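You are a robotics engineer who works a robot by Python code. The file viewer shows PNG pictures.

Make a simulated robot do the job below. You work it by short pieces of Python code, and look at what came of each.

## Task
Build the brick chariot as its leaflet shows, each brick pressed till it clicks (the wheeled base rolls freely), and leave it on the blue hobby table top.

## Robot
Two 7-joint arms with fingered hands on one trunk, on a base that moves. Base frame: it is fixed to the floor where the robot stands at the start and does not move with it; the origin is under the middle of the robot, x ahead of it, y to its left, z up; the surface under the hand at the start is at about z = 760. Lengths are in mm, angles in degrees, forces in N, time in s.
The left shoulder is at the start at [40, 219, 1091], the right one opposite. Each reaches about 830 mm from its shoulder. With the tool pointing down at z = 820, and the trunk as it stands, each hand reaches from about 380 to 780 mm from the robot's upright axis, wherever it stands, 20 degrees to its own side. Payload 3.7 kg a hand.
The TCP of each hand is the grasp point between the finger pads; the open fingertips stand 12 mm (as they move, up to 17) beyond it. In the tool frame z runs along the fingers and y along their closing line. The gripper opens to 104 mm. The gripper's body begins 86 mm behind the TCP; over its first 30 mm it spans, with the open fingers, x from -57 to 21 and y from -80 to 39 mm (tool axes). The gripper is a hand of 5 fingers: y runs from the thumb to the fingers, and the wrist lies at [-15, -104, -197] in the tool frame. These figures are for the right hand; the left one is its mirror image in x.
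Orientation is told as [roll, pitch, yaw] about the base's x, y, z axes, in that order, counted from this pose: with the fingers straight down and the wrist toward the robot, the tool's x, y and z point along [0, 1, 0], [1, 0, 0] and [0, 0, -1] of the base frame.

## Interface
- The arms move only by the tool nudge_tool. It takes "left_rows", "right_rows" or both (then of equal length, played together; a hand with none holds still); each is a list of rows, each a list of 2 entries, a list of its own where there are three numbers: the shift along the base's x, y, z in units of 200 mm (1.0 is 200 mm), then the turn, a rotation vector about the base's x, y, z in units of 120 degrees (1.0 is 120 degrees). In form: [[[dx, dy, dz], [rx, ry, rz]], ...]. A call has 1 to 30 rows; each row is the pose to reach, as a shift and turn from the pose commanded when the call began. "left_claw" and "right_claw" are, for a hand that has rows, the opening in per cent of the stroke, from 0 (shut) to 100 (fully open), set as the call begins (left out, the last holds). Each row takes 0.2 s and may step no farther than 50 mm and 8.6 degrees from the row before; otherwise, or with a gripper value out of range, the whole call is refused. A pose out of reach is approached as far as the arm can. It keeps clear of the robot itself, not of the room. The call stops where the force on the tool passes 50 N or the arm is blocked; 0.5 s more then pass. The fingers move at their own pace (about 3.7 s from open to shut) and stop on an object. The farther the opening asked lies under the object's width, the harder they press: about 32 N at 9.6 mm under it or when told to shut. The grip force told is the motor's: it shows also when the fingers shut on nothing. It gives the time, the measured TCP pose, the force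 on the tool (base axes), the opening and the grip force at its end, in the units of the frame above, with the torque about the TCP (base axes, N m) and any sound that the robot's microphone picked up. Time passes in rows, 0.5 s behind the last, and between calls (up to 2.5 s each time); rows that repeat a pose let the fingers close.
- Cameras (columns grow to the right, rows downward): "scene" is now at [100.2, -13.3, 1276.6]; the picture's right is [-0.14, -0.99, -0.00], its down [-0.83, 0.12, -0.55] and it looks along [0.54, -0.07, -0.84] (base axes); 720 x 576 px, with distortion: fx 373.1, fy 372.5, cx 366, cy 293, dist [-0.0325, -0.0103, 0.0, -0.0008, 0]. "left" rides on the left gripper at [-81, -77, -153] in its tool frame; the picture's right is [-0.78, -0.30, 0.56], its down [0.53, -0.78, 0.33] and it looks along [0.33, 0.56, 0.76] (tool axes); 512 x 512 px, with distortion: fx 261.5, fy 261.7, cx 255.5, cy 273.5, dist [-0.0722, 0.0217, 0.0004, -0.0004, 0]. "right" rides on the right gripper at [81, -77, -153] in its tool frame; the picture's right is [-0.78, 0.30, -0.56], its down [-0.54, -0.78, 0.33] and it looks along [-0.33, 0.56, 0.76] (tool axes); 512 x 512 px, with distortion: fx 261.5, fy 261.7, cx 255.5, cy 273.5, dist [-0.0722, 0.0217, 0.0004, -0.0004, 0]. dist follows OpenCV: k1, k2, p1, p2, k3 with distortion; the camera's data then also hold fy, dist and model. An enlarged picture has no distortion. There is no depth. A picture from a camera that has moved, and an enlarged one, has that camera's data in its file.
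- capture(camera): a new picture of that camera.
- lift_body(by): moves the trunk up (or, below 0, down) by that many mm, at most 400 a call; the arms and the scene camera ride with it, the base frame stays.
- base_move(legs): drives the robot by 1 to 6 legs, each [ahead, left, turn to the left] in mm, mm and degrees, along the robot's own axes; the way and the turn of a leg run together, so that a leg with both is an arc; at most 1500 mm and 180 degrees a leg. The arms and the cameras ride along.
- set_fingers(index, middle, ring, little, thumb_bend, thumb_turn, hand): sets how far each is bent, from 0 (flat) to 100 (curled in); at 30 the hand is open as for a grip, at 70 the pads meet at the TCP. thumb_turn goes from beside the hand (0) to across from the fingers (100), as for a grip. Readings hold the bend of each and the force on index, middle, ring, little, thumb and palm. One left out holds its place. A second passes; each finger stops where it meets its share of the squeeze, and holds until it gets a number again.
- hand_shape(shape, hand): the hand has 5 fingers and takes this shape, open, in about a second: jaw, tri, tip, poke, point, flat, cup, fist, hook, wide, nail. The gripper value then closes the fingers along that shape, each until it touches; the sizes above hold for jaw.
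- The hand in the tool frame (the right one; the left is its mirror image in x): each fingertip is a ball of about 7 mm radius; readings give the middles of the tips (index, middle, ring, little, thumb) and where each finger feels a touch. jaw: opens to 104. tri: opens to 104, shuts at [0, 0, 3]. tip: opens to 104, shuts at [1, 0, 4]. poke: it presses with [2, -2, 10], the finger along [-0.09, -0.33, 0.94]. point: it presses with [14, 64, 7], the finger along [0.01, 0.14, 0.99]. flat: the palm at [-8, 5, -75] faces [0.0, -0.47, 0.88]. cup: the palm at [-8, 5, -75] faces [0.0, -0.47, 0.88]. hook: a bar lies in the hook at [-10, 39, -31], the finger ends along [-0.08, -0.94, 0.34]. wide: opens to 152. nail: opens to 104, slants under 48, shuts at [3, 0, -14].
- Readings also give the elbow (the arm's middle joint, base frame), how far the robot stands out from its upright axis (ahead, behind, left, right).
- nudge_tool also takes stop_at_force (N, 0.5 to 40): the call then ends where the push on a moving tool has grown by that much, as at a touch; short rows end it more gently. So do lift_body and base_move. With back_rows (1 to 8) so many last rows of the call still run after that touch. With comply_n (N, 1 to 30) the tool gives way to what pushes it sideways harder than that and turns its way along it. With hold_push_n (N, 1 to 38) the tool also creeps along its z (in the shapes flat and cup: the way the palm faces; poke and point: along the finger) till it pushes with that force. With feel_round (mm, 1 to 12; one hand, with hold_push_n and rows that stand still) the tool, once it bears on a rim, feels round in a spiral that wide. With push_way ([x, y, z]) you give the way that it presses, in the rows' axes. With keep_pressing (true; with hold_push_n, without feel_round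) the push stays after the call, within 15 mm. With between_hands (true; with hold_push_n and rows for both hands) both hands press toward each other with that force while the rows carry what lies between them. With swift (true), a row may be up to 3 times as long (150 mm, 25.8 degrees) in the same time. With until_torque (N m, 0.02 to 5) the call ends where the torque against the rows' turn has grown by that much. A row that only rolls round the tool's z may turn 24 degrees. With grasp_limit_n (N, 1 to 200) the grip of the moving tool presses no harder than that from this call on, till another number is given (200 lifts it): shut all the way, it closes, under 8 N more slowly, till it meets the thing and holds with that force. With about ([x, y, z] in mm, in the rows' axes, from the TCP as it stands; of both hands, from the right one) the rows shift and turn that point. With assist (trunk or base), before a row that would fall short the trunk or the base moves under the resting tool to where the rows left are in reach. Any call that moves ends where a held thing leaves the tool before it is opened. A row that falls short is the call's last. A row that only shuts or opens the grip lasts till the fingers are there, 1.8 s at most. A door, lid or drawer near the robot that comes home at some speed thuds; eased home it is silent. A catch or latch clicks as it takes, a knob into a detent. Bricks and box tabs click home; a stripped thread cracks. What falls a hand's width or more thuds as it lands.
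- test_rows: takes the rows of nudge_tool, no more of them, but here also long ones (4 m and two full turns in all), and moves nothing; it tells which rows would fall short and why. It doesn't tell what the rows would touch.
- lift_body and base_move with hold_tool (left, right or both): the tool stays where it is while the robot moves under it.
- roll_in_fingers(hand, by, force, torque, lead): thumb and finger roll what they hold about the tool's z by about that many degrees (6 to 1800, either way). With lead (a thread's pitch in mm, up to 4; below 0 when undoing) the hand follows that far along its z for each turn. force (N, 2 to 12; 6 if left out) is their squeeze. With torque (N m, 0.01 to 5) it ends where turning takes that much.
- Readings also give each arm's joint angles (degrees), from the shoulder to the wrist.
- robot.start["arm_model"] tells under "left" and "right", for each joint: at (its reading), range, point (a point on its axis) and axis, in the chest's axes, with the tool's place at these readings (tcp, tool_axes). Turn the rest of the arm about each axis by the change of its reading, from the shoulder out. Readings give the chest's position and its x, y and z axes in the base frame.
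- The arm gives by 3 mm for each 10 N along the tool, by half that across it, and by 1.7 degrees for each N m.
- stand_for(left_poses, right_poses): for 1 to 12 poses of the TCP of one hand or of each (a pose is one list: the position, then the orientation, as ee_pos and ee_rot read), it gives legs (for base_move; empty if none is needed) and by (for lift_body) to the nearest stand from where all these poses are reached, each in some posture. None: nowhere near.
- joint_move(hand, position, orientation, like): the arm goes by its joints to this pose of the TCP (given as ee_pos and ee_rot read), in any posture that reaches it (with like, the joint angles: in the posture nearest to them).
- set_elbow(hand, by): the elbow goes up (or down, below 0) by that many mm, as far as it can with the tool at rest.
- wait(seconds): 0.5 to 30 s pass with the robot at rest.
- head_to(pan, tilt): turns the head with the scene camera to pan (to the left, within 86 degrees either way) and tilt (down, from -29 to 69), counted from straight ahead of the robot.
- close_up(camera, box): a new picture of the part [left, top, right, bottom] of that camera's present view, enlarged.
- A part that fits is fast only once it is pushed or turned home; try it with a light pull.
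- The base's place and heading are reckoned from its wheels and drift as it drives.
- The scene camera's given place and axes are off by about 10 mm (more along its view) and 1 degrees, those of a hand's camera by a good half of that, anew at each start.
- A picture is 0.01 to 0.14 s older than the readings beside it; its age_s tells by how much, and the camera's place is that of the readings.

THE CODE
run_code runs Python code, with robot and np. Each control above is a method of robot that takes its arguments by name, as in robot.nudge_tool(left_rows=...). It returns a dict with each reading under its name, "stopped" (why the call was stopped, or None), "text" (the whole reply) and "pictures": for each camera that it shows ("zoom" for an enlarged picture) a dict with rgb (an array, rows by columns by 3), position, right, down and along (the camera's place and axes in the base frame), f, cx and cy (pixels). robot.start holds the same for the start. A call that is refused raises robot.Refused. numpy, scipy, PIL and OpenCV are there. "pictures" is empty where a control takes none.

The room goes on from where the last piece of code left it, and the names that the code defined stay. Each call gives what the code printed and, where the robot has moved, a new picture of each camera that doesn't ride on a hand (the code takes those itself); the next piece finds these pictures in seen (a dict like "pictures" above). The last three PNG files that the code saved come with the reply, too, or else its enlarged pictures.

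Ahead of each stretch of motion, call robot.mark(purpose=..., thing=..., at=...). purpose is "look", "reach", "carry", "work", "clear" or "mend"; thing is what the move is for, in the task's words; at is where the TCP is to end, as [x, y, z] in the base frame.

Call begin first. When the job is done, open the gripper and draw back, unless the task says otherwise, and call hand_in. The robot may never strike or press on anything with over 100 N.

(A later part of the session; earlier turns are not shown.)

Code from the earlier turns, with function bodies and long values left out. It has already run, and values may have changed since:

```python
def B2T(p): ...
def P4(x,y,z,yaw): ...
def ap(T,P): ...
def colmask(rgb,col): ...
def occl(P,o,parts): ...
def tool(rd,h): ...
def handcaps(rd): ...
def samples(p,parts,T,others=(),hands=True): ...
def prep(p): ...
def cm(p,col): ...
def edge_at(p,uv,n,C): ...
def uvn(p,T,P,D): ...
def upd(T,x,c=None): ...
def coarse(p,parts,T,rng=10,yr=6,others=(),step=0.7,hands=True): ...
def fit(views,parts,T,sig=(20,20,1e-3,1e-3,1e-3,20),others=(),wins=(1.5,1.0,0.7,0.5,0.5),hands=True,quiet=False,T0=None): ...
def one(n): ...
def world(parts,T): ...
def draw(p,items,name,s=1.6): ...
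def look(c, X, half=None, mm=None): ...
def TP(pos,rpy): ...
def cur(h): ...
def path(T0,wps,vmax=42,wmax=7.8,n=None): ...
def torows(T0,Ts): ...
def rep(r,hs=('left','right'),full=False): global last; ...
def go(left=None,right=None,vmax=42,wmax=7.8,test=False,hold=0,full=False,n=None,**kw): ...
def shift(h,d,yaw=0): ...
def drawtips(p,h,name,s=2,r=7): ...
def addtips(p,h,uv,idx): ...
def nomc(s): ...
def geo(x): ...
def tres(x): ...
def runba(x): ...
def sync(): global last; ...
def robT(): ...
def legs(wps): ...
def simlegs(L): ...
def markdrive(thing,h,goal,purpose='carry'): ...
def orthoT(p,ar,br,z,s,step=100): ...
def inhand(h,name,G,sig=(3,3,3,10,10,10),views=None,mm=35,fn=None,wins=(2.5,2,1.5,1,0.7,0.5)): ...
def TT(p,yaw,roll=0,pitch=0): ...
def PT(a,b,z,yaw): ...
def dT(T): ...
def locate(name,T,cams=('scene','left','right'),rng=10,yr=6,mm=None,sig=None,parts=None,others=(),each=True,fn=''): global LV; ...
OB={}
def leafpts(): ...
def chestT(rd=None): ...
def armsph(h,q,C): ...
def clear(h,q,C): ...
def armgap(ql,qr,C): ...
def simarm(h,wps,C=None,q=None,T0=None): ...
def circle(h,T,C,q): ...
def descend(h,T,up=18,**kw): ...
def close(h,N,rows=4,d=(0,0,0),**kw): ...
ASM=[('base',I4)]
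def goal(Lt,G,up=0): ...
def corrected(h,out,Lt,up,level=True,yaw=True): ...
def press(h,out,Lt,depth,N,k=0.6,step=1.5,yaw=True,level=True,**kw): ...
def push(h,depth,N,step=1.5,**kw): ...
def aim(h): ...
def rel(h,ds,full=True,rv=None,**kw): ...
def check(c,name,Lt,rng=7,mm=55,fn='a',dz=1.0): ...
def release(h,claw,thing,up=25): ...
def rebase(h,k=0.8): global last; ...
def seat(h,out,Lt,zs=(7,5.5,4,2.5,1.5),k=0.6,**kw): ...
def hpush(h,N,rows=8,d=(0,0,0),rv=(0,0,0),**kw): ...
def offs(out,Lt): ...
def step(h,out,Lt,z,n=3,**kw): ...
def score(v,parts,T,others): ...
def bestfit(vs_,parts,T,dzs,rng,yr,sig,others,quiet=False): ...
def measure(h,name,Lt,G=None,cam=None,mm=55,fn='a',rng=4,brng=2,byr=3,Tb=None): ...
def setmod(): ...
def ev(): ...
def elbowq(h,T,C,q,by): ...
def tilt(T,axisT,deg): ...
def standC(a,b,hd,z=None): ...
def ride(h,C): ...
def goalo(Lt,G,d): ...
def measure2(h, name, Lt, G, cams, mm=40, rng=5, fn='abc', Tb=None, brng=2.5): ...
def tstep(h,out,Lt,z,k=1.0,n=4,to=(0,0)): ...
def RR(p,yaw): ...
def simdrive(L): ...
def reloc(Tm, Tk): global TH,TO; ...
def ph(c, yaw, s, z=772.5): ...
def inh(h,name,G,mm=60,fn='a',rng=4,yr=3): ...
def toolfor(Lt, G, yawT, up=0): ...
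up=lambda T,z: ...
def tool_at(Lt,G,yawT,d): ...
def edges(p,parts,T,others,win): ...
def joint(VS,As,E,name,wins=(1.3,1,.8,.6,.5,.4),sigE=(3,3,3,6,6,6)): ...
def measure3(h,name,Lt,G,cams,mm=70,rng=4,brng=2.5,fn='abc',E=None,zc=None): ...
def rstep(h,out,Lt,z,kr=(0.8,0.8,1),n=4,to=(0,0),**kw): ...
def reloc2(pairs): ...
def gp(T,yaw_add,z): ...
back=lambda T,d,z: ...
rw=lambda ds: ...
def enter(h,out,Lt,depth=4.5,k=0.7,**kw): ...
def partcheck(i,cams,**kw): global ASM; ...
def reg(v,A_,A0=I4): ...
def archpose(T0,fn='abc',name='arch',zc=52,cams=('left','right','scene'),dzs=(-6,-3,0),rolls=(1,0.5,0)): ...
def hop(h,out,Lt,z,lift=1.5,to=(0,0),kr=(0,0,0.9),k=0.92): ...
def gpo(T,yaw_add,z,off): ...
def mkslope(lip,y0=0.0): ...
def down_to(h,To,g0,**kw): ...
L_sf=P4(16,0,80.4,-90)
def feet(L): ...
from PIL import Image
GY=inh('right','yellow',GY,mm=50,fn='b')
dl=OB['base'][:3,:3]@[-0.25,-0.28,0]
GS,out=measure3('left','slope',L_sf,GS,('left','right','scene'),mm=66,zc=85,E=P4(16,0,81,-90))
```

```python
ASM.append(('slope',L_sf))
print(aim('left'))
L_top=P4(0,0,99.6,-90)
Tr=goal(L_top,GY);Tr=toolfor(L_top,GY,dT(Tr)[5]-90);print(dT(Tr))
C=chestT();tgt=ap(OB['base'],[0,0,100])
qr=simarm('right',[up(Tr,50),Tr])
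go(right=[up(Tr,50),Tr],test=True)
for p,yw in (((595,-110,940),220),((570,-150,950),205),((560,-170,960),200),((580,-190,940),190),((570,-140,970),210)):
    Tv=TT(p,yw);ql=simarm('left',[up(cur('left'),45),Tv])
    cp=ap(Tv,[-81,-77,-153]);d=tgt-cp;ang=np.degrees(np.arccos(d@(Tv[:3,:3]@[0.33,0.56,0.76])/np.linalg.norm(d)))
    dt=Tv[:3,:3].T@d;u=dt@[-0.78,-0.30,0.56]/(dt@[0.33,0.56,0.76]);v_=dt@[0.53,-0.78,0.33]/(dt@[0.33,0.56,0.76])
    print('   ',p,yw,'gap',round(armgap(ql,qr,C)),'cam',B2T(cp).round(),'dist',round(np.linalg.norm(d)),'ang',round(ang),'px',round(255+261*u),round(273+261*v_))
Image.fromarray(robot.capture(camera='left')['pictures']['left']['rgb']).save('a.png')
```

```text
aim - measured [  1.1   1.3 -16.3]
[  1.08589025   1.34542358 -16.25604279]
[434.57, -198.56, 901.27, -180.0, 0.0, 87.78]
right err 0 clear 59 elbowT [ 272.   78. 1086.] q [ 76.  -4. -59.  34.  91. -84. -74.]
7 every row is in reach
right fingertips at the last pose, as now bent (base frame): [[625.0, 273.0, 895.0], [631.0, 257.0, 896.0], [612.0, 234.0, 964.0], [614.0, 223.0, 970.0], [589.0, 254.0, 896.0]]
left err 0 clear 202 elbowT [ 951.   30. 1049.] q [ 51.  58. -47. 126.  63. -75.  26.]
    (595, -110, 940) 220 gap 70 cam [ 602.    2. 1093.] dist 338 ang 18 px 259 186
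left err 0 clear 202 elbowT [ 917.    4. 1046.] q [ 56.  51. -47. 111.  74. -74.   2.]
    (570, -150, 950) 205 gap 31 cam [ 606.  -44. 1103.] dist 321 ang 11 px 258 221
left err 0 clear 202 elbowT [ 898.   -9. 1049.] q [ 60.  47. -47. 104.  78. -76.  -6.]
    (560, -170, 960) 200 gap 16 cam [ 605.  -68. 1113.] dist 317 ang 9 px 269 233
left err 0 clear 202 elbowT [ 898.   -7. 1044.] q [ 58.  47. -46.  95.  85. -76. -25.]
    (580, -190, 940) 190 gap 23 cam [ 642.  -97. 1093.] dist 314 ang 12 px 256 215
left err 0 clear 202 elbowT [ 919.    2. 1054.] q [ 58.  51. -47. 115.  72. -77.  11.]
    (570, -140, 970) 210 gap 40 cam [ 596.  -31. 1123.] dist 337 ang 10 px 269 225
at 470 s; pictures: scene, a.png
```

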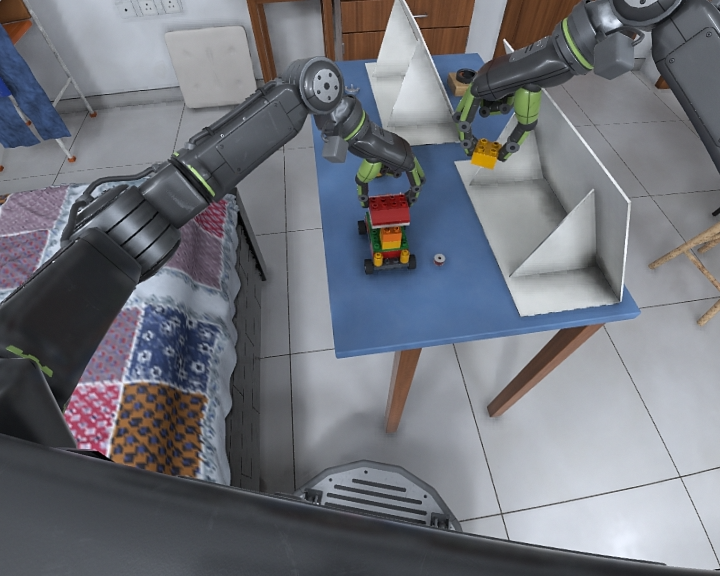

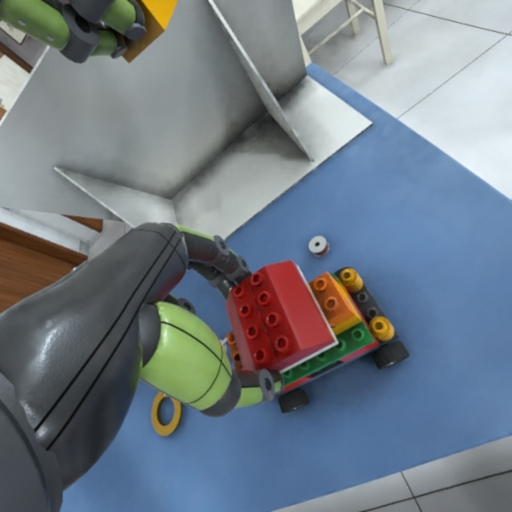

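```python
Tv=TT((600,-145,945),208)
print(armgap(simarm('left',[up(cur('left'),45),Tv]),qr,C))
robot.mark(purpose='clear',thing='second red slope',at=Tv[:3,3].round().tolist())
d=-aim('left')[2]
rel('left',[(0,0,d*0.45),(0,0,d*0.85),(0,0,d+0.3)],full=True)
c0=cur('left')
Ps=[up(c0,z) for z in (0,0,0.5,1.5,12)]+path(up(c0,12),[up(c0,48),Tv],32,7.0)
r=rep(robot.nudge_tool(left_rows=torows(c0,Ps),left_claw=76),['left'],True);sync()
Tb=locate('base',OB['base'],cams=('right','scene','left'),rng=6,parts=ASM,mm=110,fn='abc')
```

```text
left err 0 clear 202 elbowT [ 945.   23. 1051.] q [ 53.  56. -45. 115.  74. -72.   4.]
57.51713560765154
aim - measured [  1.1   1.3 -16.3]
t 471.0 stopped None {}
  left [612.1, 246.6, 875.2] [-0.9, 0.0, -163.4] F [0.0, 0.4, 2.7] M [-0.04, 0.14, 0.06] w 49.4 gf 32.1 elb [874.9, 505.0, 1021.6]
    tips [[-8.7, 34.3, 3.9], [8.9, 33.7, 3.5], [25.1, -4.1, -65.9], [37.0, -5.9, -71.1], [0.6, -37.6, 2.3]] ff [15.0, 15.5, 0.0, 0.0, 30.5, 0.0] q [62.8, 21.5, -54.4, 68.6, 79.9, -72.3, -38.2]
t 475.6 stopped None {}
  left [755.4, 359.1, 944.5] [0.0, 0.3, -135.2] F [0.2, 0.4, -0.2] M [0.02, 0.02, -0.01] w 80.2 gf 0.0 elb [1035.2, 623.6, 1052.4]
    tips [[-9.4, 46.9, 3.9], [8.5, 47.6, 4.0], [24.8, -7.4, -55.3], [35.7, -8.1, -62.1], [-0.2, -47.4, 2.5]] ff [0.0, 0.1, 0.1, 0.1, 0.0, 0.1] q [52.1, 57.5, -44.4, 115.5, 74.8, -72.1, 3.4]
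    right [435.34, -198.99, 780.8, 0.0, 0.0, -89.85]
    scene [434.21, -198.08, 780.8, 0.0, 0.0, -89.87]
    left [435.2, -198.37, 780.8, 0.0, 0.0, -89.56]
slope [610.05, 260.84, 780.8, 0.0, 0.0, -72.72] inl 4442/6478 med 0.68 sd [0.03, 0.03, 0.0, 0.0, 0.0, 0.05]
   in T [435.16, -198.53, 780.8, 0.0, 0.0, -89.55]
at 476 s; pictures: scene, a.png, b.png, c.png
```

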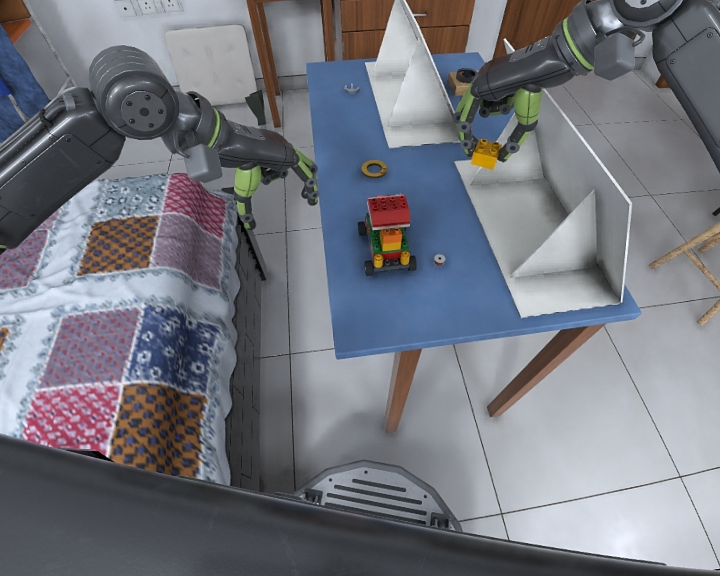

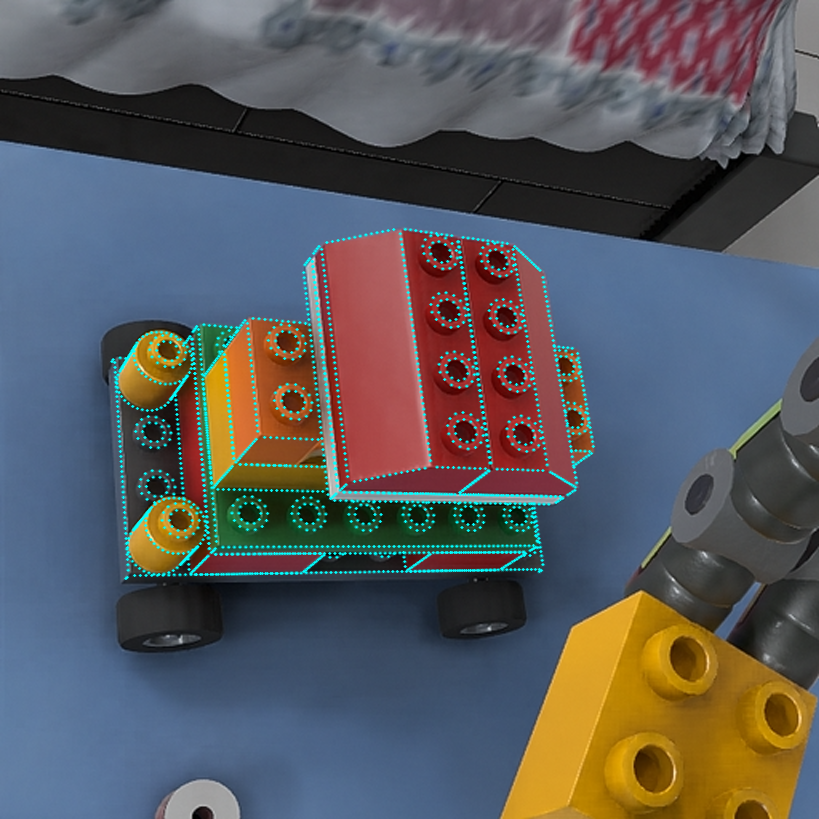

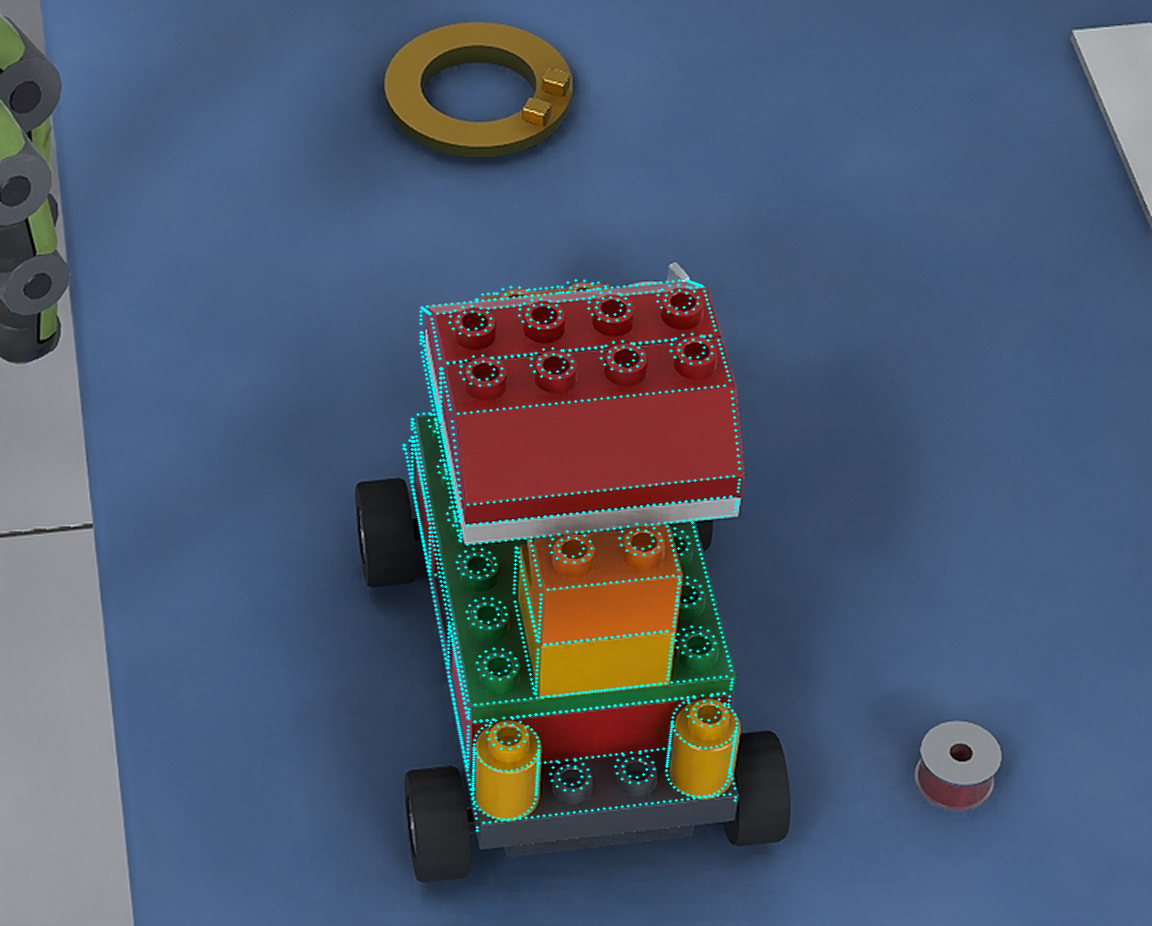

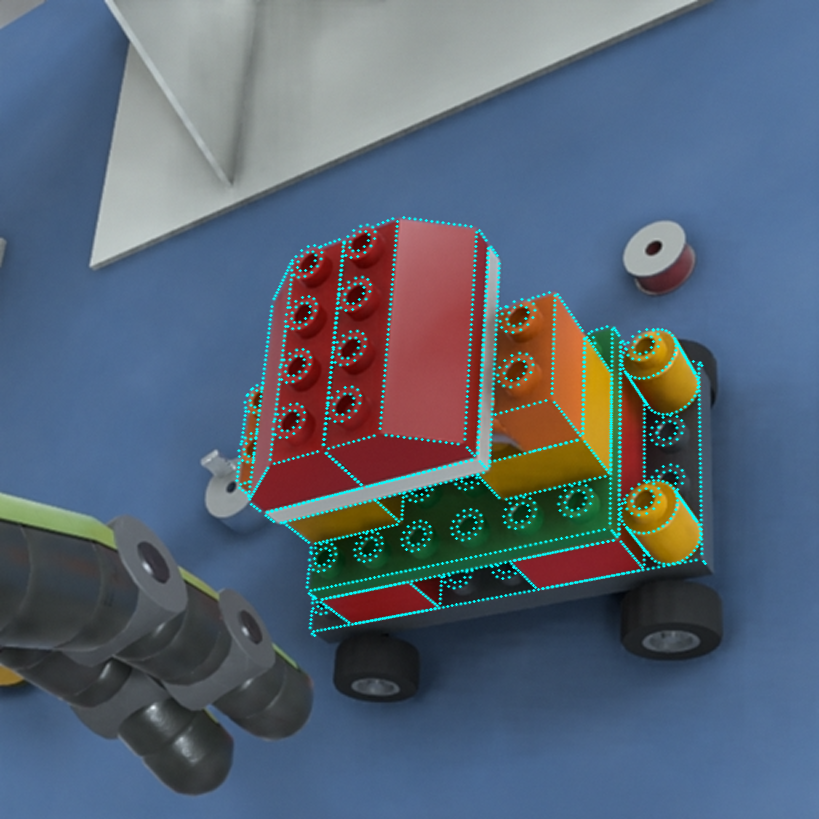

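```python
OB['base']=Tb
GY=inh('right','yellow',GY,mm=50,fn='')
Tr=goal(L_top,GY);Tr=toolfor(L_top,GY,dT(Tr)[5]-90);print(dT(Tr))
W=[TT((415,-190,965),-8),up(Tr,10)]
qr=simarm('right',W)
robot.mark(purpose='carry',thing='top yellow brick',at=Tr[:3,3].round().tolist())
r=go(right=W,vmax=26);sync()
GY,out=measure3('right','yellow',L_top,GY,('right','left','scene'),mm=66,zc=92)
```

```text
yellow [481.16, 270.52, 991.34, -0.5, -0.43, 165.88] inl 154/187 med 0.29 sd [0.14, 0.18, 0.28, 0.21, 0.27, 0.17]
   G [-1.13, -0.79, 20.42, 179.69, 0.39, -92.11]
[435.99, -197.42, 900.82, 180.0, 0.0, 88.34]
right err 0 clear 57 elbowT [ 265.   76. 1085.] q [ 76.  -2. -59.  37.  91. -85. -72.]
t 477.9 stopped None {}
  right [610.1, 262.5, 911.5] [-0.3, 0.2, 15.0] F [0.3, 0.3, -0.2] M [-0.01, -0.02, -0.02] w 24.7 gf 16.7 elb [359.5, 474.6, 1087.0]
  single [-0.09, 0.4, 11.44, -0.24, -1.58, 0.16]
   try [-0.38, -0.08, 12.19, -0.66, -1.67, 0.17] score 8.764 med 0.34
   try [-0.38, -0.08, 12.19, -0.66, -1.67, 0.17] score 8.764 med 0.34
   try [-0.38, -0.08, 12.18, -0.66, -1.67, 0.17] score 8.764 med 0.35
>> offset [-0.38, -0.08, 12.19, -0.66, -1.67, 0.17] sd [0.07, 0.07, 0.07, 0.19, 0.16, 0.14]
   bases [[434.46, -197.6, 779.07, -0.0, 0.28, -89.9], [434.62, -198.24, 778.87, 0.52, 0.4, -89.84], [434.08, -198.39, 778.9, 0.21, 0.73, -89.87]]
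   G [-1.05, -1.27, 19.61, -178.87, 0.65, -92.21]
at 478 s; pictures: scene, a.png, b.png, c.png
```

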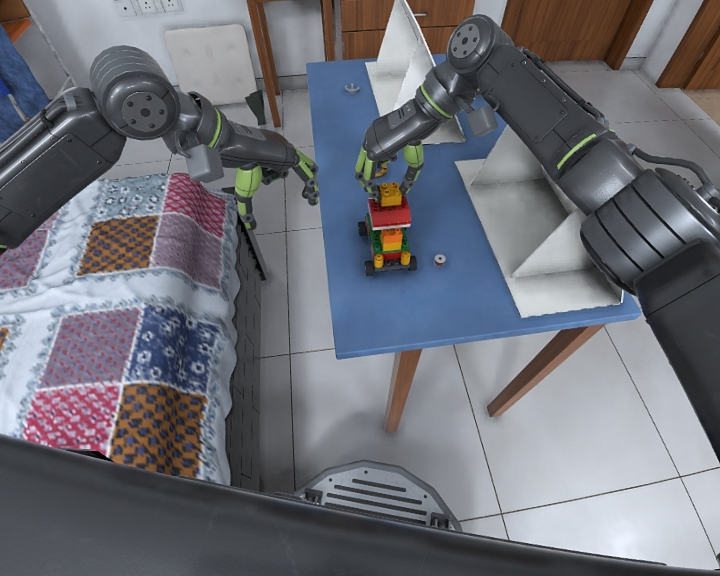

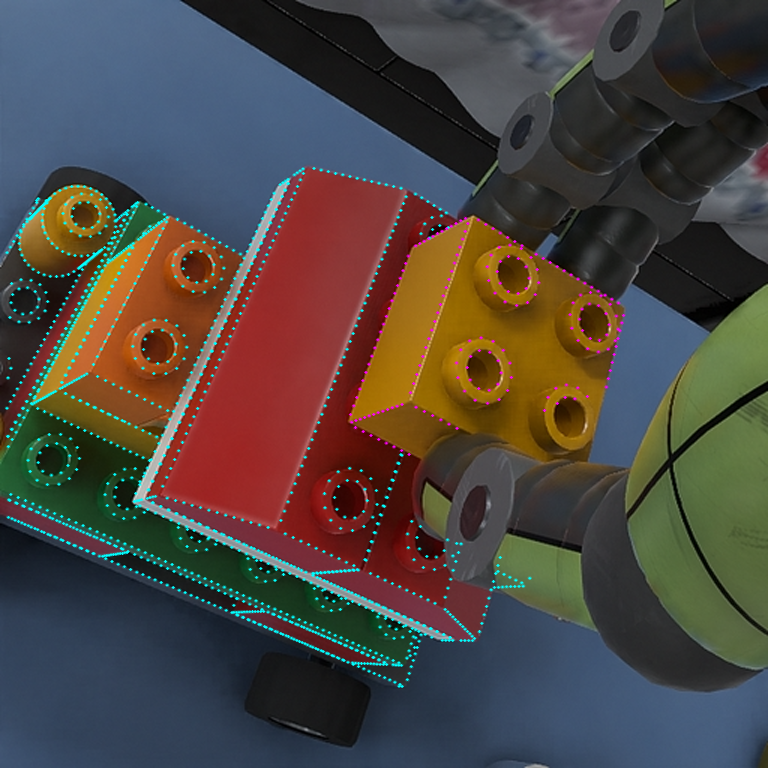

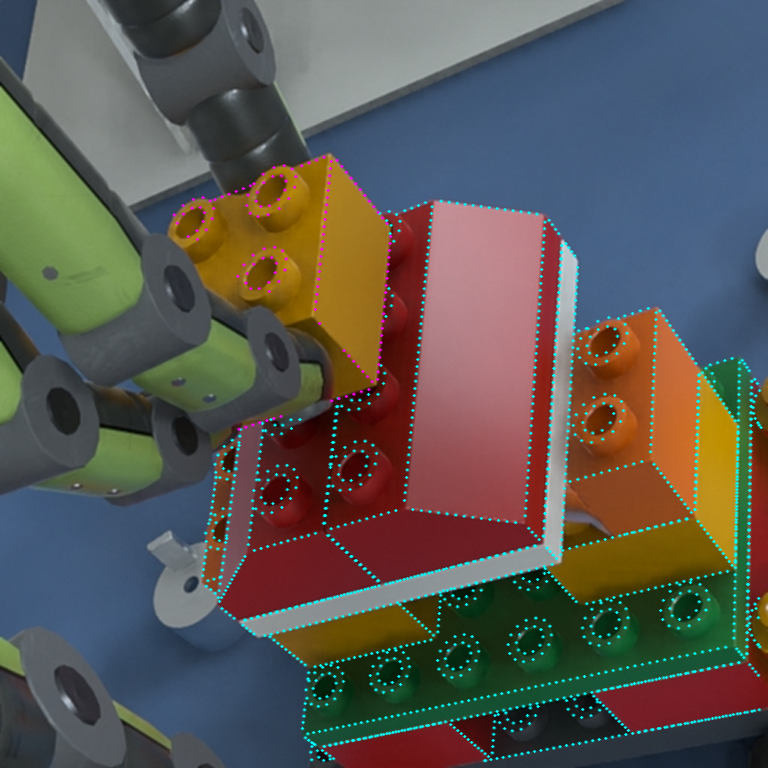

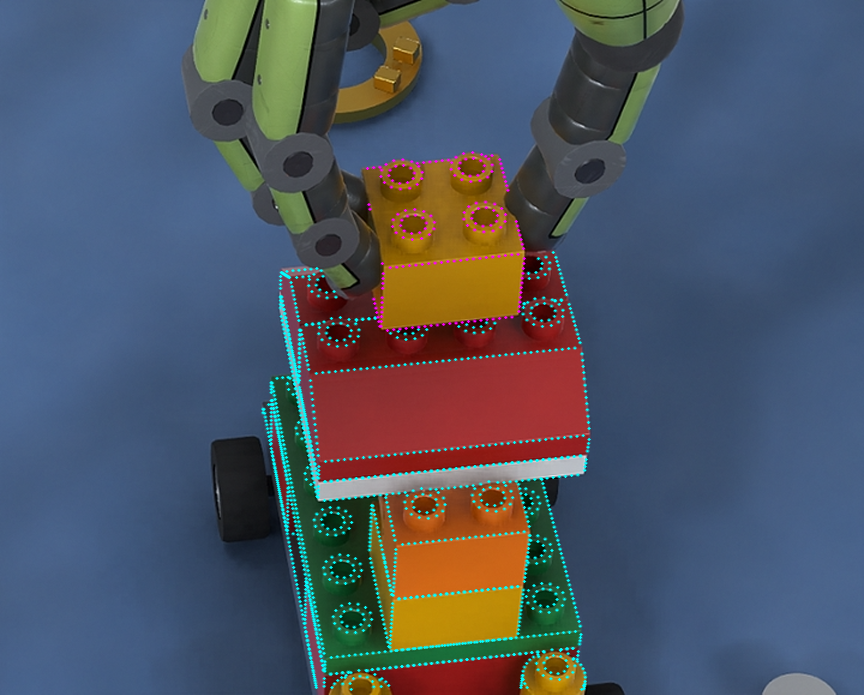

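```python
rstep('right',out,L_top,5.4,kr=(0.6,0.5,0.6),n=6,to=(0.2,0))
GY,out=measure3('right','yellow',L_top,GY,('right','left','scene'),mm=62,zc=94)
```

```text
t 480.1 stopped None {}
  right [610.3, 261.9, 904.1] [0.9, -0.2, 15.2] F [-0.4, -0.1, -0.4] M [-0.01, -0.01, 0.0] w 24.7 gf 16.1 elb [360.7, 473.9, 1100.0]
  single [-0.05, 0.47, 3.36, 0.18, -0.6, 0.43]
   try [-0.39, -0.04, 4.06, -0.28, -0.62, 0.43] score 8.791 med 0.32
   try [-0.39, -0.04, 4.06, -0.28, -0.62, 0.43] score 8.790 med 0.32
   try [-0.39, -0.04, 4.06, -0.27, -0.62, 0.44] score 8.790 med 0.32
>> offset [-0.39, -0.04, 4.06, -0.28, -0.62, 0.43] sd [0.06, 0.07, 0.06, 0.19, 0.15, 0.13]
   bases [[435.45, -196.95, 779.62, 0.0, 0.23, -89.8], [434.55, -198.12, 778.71, 0.58, 0.5, -89.87], [434.09, -198.3, 779.16, 0.2, 0.7, -89.87]]
   G [-1.09, -1.24, 19.62, -178.77, 0.63, -92.22]
at 480 s; pictures: scene, a.png, b.png, c.png
```

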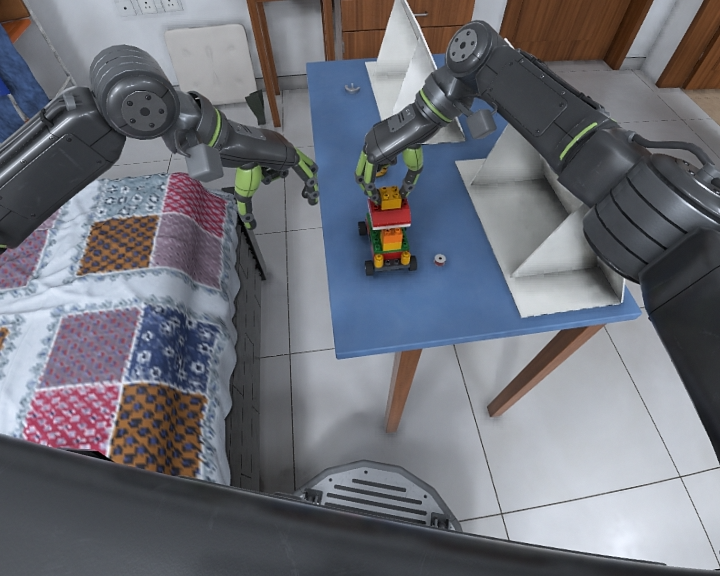

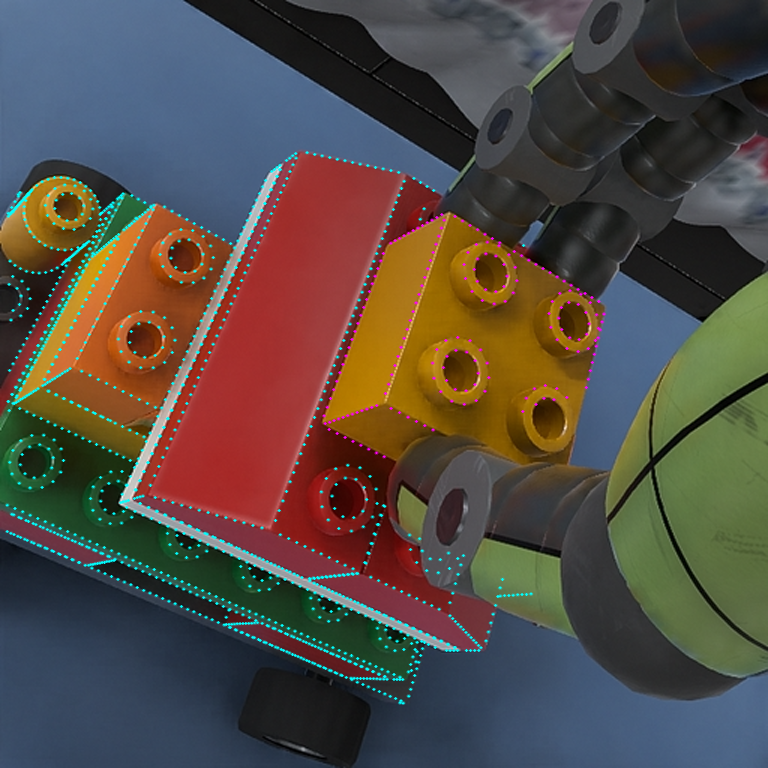

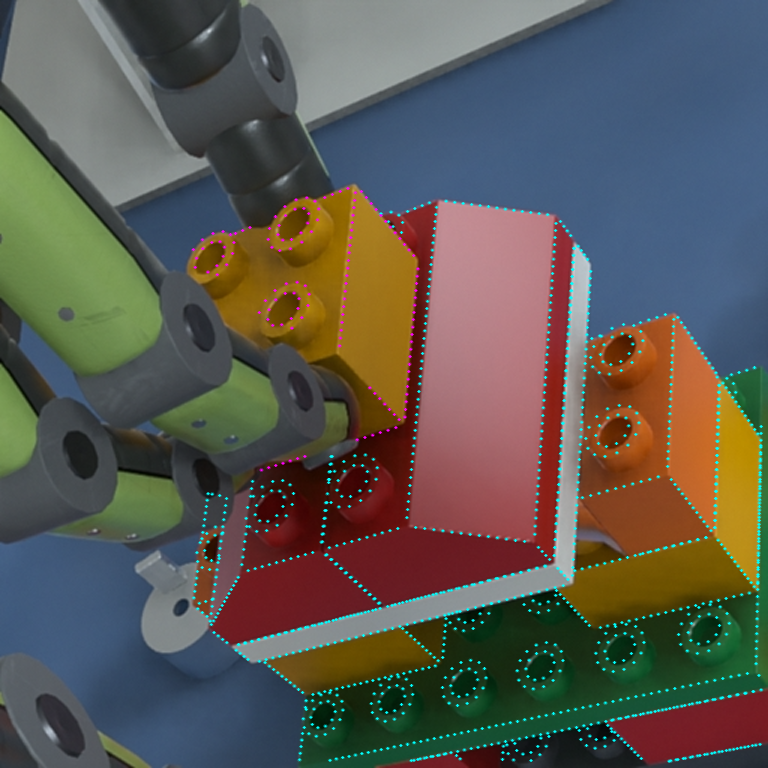

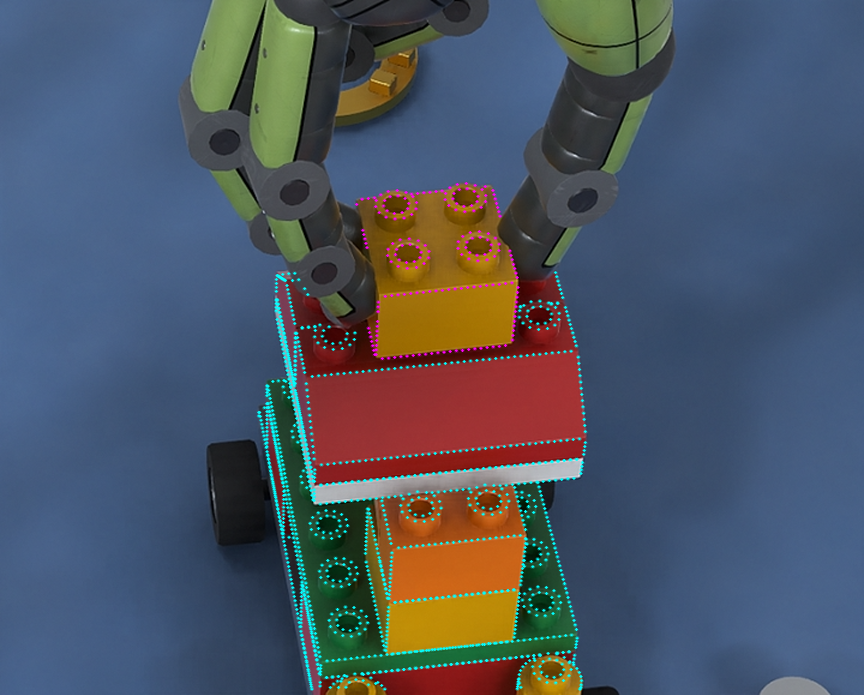

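```python
dl=OB['base'][:3,:3]@[0.3,0,0]
rel('right',[dl+[0,0,-z] for z in (0.3,1.0,2.0,3.0,4.0)])
GY,out=measure3('right','yellow',L_top,GY,('right','left','scene'),mm=62,zc=94,E=P4(0,0,103,-90))
```

```text
t 481.3 stopped None {}
  right [612.0, 263.1, 902.4] [0.8, -0.3, 15.2] F [0.3, 0.0, 3.7] M [-0.03, -0.02, -0.01] w 24.8 gf 15.7 elb [362.6, 470.4, 1101.5]
    tips [[9.7, 18.1, 3.8], [-9.1, 19.5, 3.9], [-25.0, -4.1, -64.9], [-36.7, -5.5, -70.3], [-0.2, -23.2, 3.5]] ff [10.1, 6.2, 0.0, 0.0, 16.6, 0.1] q [80.0, -1.1, -74.5, 35.9, 107.2, -79.5, -73.4]
  single [0.54, 0.43, 2.43, 0.22, -0.73, 0.27]
   try [0.28, -0.01, 3.04, -0.23, -0.76, 0.25] score 8.789 med 0.32
   try [0.28, -0.01, 3.04, -0.22, -0.76, 0.25] score 8.789 med 0.32
   try [0.28, -0.01, 3.04, -0.22, -0.76, 0.26] score 8.789 med 0.32
>> offset [0.28, -0.01, 3.04, -0.22, -0.76, 0.26] sd [0.06, 0.07, 0.06, 0.19, 0.15, 0.13]
   bases [[434.92, -195.74, 780.68, 0.04, 0.23, -89.94], [434.46, -196.38, 778.61, 0.58, 0.44, -89.86], [434.15, -196.51, 779.24, 0.2, 0.68, -89.89]]
   G [-1.18, -1.31, 19.39, -178.68, 0.62, -92.07]
at 481 s; pictures: scene, a.png, b.png, c.png
```

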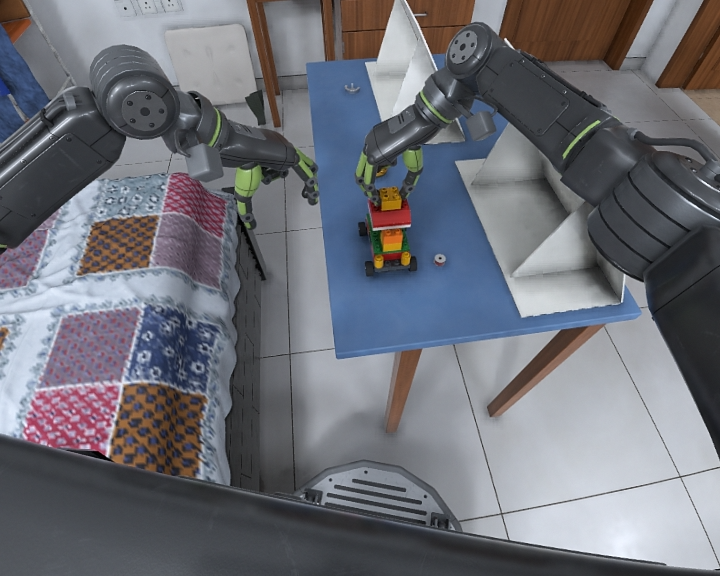

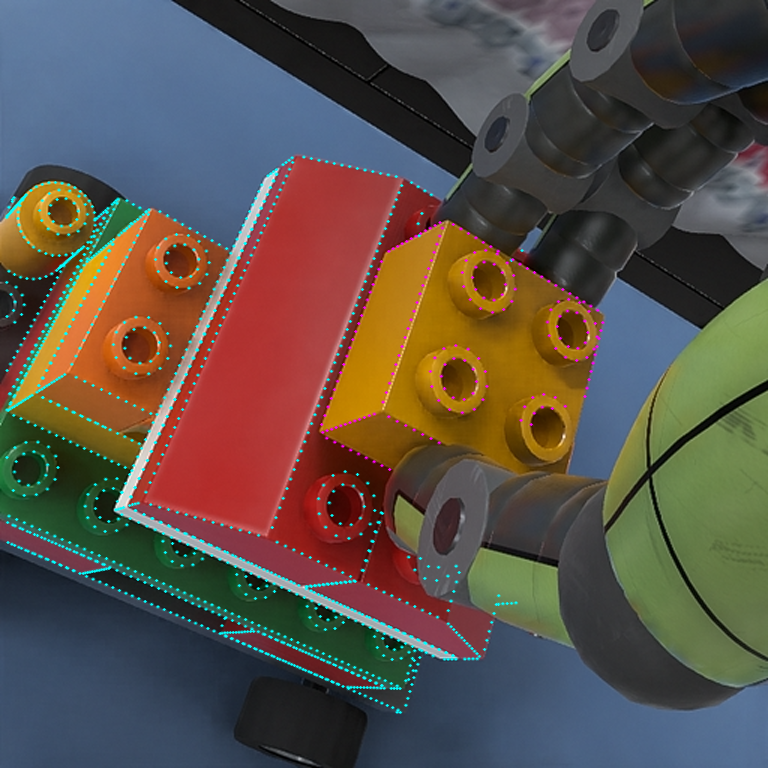

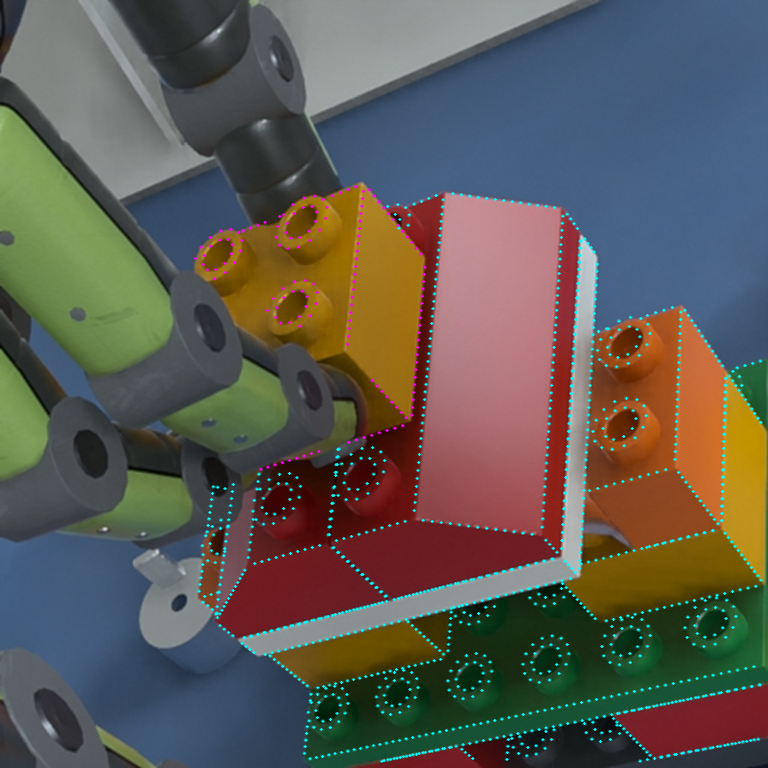

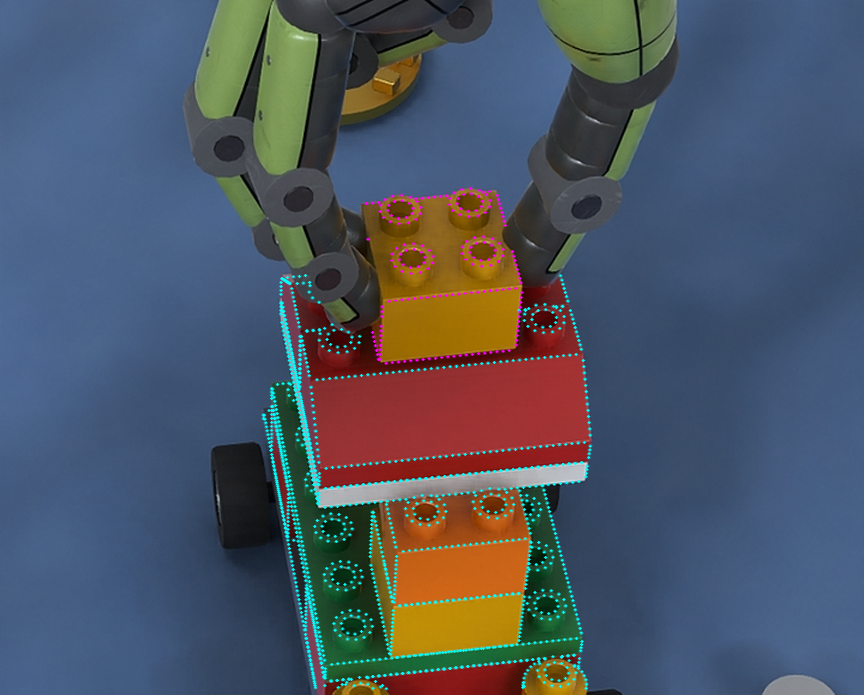

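```python
robot.mark(purpose='work',thing='top yellow brick',at=(cur('right')[:3,3]-[0,0,4]).round().tolist())
r=hpush('right',20,rows=8,grasp_limit_n=26)
GY,out=measure3('right','yellow',L_top,GY,('right','left','scene'),mm=62,zc=94,E=P4(0,0,100,-90))
```

```text
t 483.1 stopped None {'left_mean force': [-0.06, -0.16, 0.02], 'right_mean force': [-1.49, -0.49, 14.88], 'heard': 'click'}
  right [611.3, 260.6, 897.6] [0.5, -0.5, 15.3] F [-2.5, -0.1, 19.5] M [0.03, 0.03, -0.03] w 23.8 gf 26.0 elb [366.9, 471.3, 1100.9]
    tips [[7.6, 17.2, 4.0], [-8.8, 18.5, 2.5], [-25.0, -4.1, -64.9], [-36.7, -5.5, -70.3], [-1.3, -22.0, 2.1]] ff [15.6, 11.3, 0.0, 0.1, 29.0, 0.0] q [79.5, -2.1, -74.2, 33.7, 106.9, -79.3, -74.9]
  single [0.37, 0.21, -0.63, 0.22, -0.83, -0.05]
   try [0.17, -0.02, -0.31, 0.09, -0.74, -0.0] score 8.818 med 0.33
   try [0.17, -0.02, -0.31, 0.09, -0.74, -0.0] score 8.819 med 0.33
   try [0.17, -0.02, -0.32, 0.09, -0.74, -0.0] score 8.818 med 0.33
>> offset [0.17, -0.02, -0.31, 0.09, -0.74, -0.0] sd [0.07, 0.08, 0.07, 0.2, 0.17, 0.13]
   bases [[435.85, -197.88, 780.08, 0.05, 0.26, -89.79], [432.34, -198.5, 779.83, 0.35, 0.35, -89.88], [434.17, -198.38, 779.4, 0.15, 0.64, -89.89]]
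   G [-1.28, -1.62, 17.83, -179.01, 0.52, -91.89]
at 483 s; pictures: scene, a.png, b.png, c.png
```

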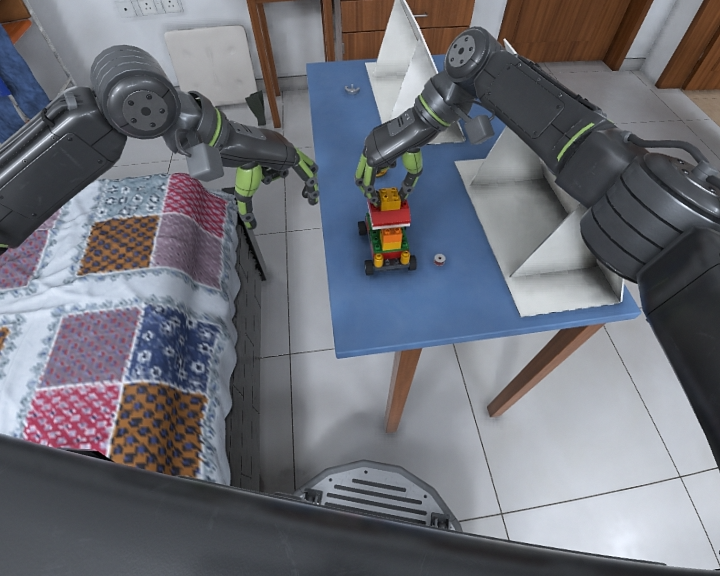

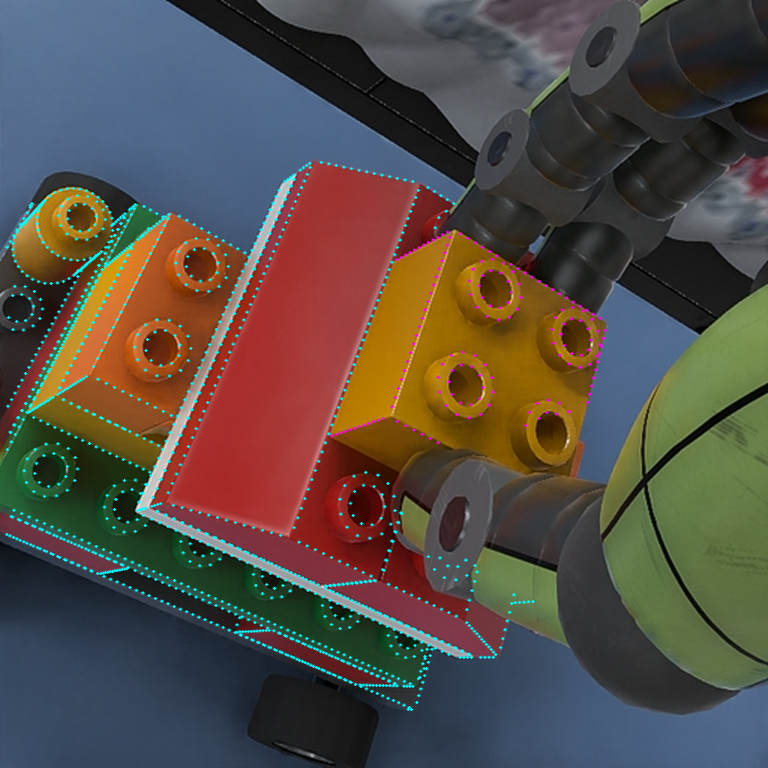

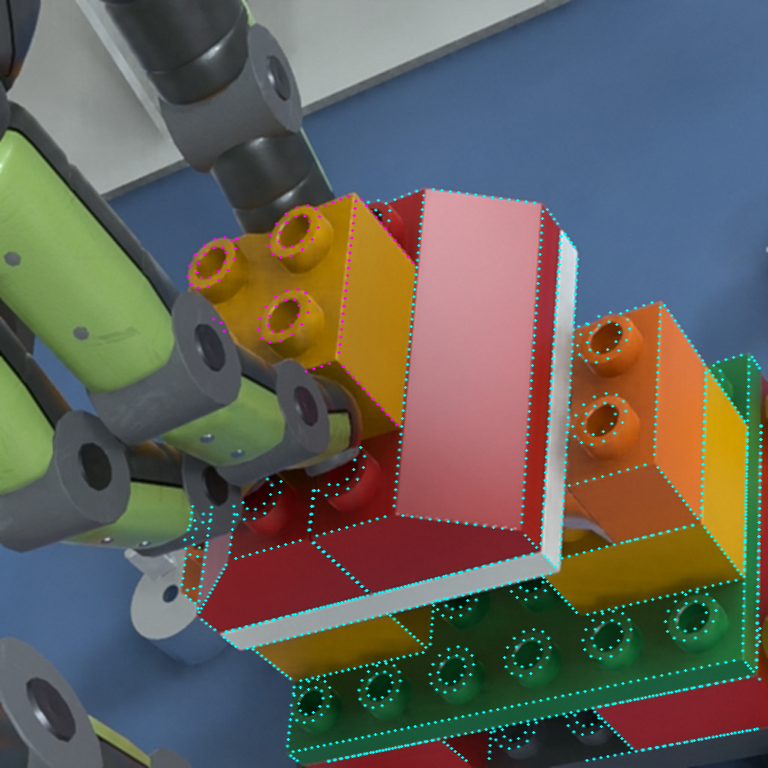

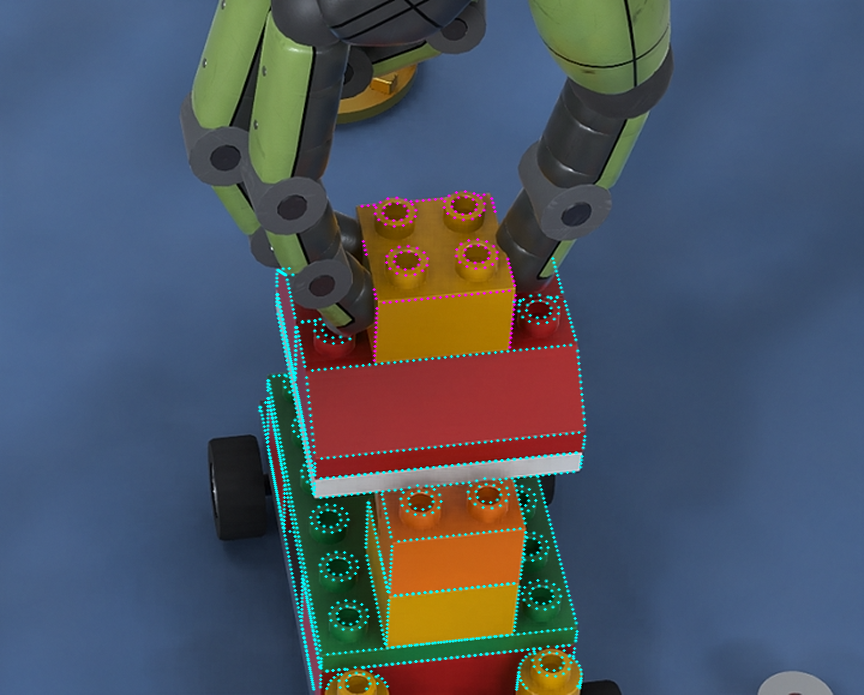

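```python
ASM.append(('yellow',L_top))
d=-aim('right')[2]
robot.mark(purpose='work',thing='top yellow brick',at=(cur('right')[:3,3]+[0,0,5]).round().tolist())
rel('right',[(0,0,z) for z in (d*0.4,d*0.75,d+0.5,d+2.5,d+4.0,d+5.0)])
VS=[look(c,ap(OB['base'],[0,0,50]),mm=105) for c in ('right','left','scene')]
for v,n in zip(VS,'abc'):
    T=bestfit([v],ASM,up(OB['base'],2),(-2,0,2),4,1.5,(10,10,5,3,3,10),(),quiet=True);print(v['cam'],dT(T));draw(v,[(ASM,T)],n+'.png')
```

```text
aim - measured [ -1.4  -0.6 -11. ]
t 484.8 stopped None {}
  right [609.8, 262.5, 901.9] [0.9, -0.2, 15.2] F [-0.5, 0.0, -2.2] M [-0.02, -0.02, -0.01] w 22.9 gf 26.5 elb [360.6, 473.5, 1099.3]
    tips [[8.9, 17.6, 4.2], [-8.6, 18.6, 2.3], [-25.0, -4.1, -64.9], [-36.7, -5.5, -70.3], [-0.9, -21.8, 3.4]] ff [13.7, 10.7, 0.0, 0.1, 24.6, 0.0] q [79.7, -1.2, -73.9, 35.8, 106.5, -79.7, -73.3]
right [433.78, -196.33, 782.16, -0.51, 0.4, -88.85]
left [432.41, -196.1, 781.58, -0.07, 0.44, -88.97]
scene [432.73, -197.77, 781.07, -0.31, 0.71, -88.88]
at 485 s; pictures: scene, a.png, b.png, c.png
```

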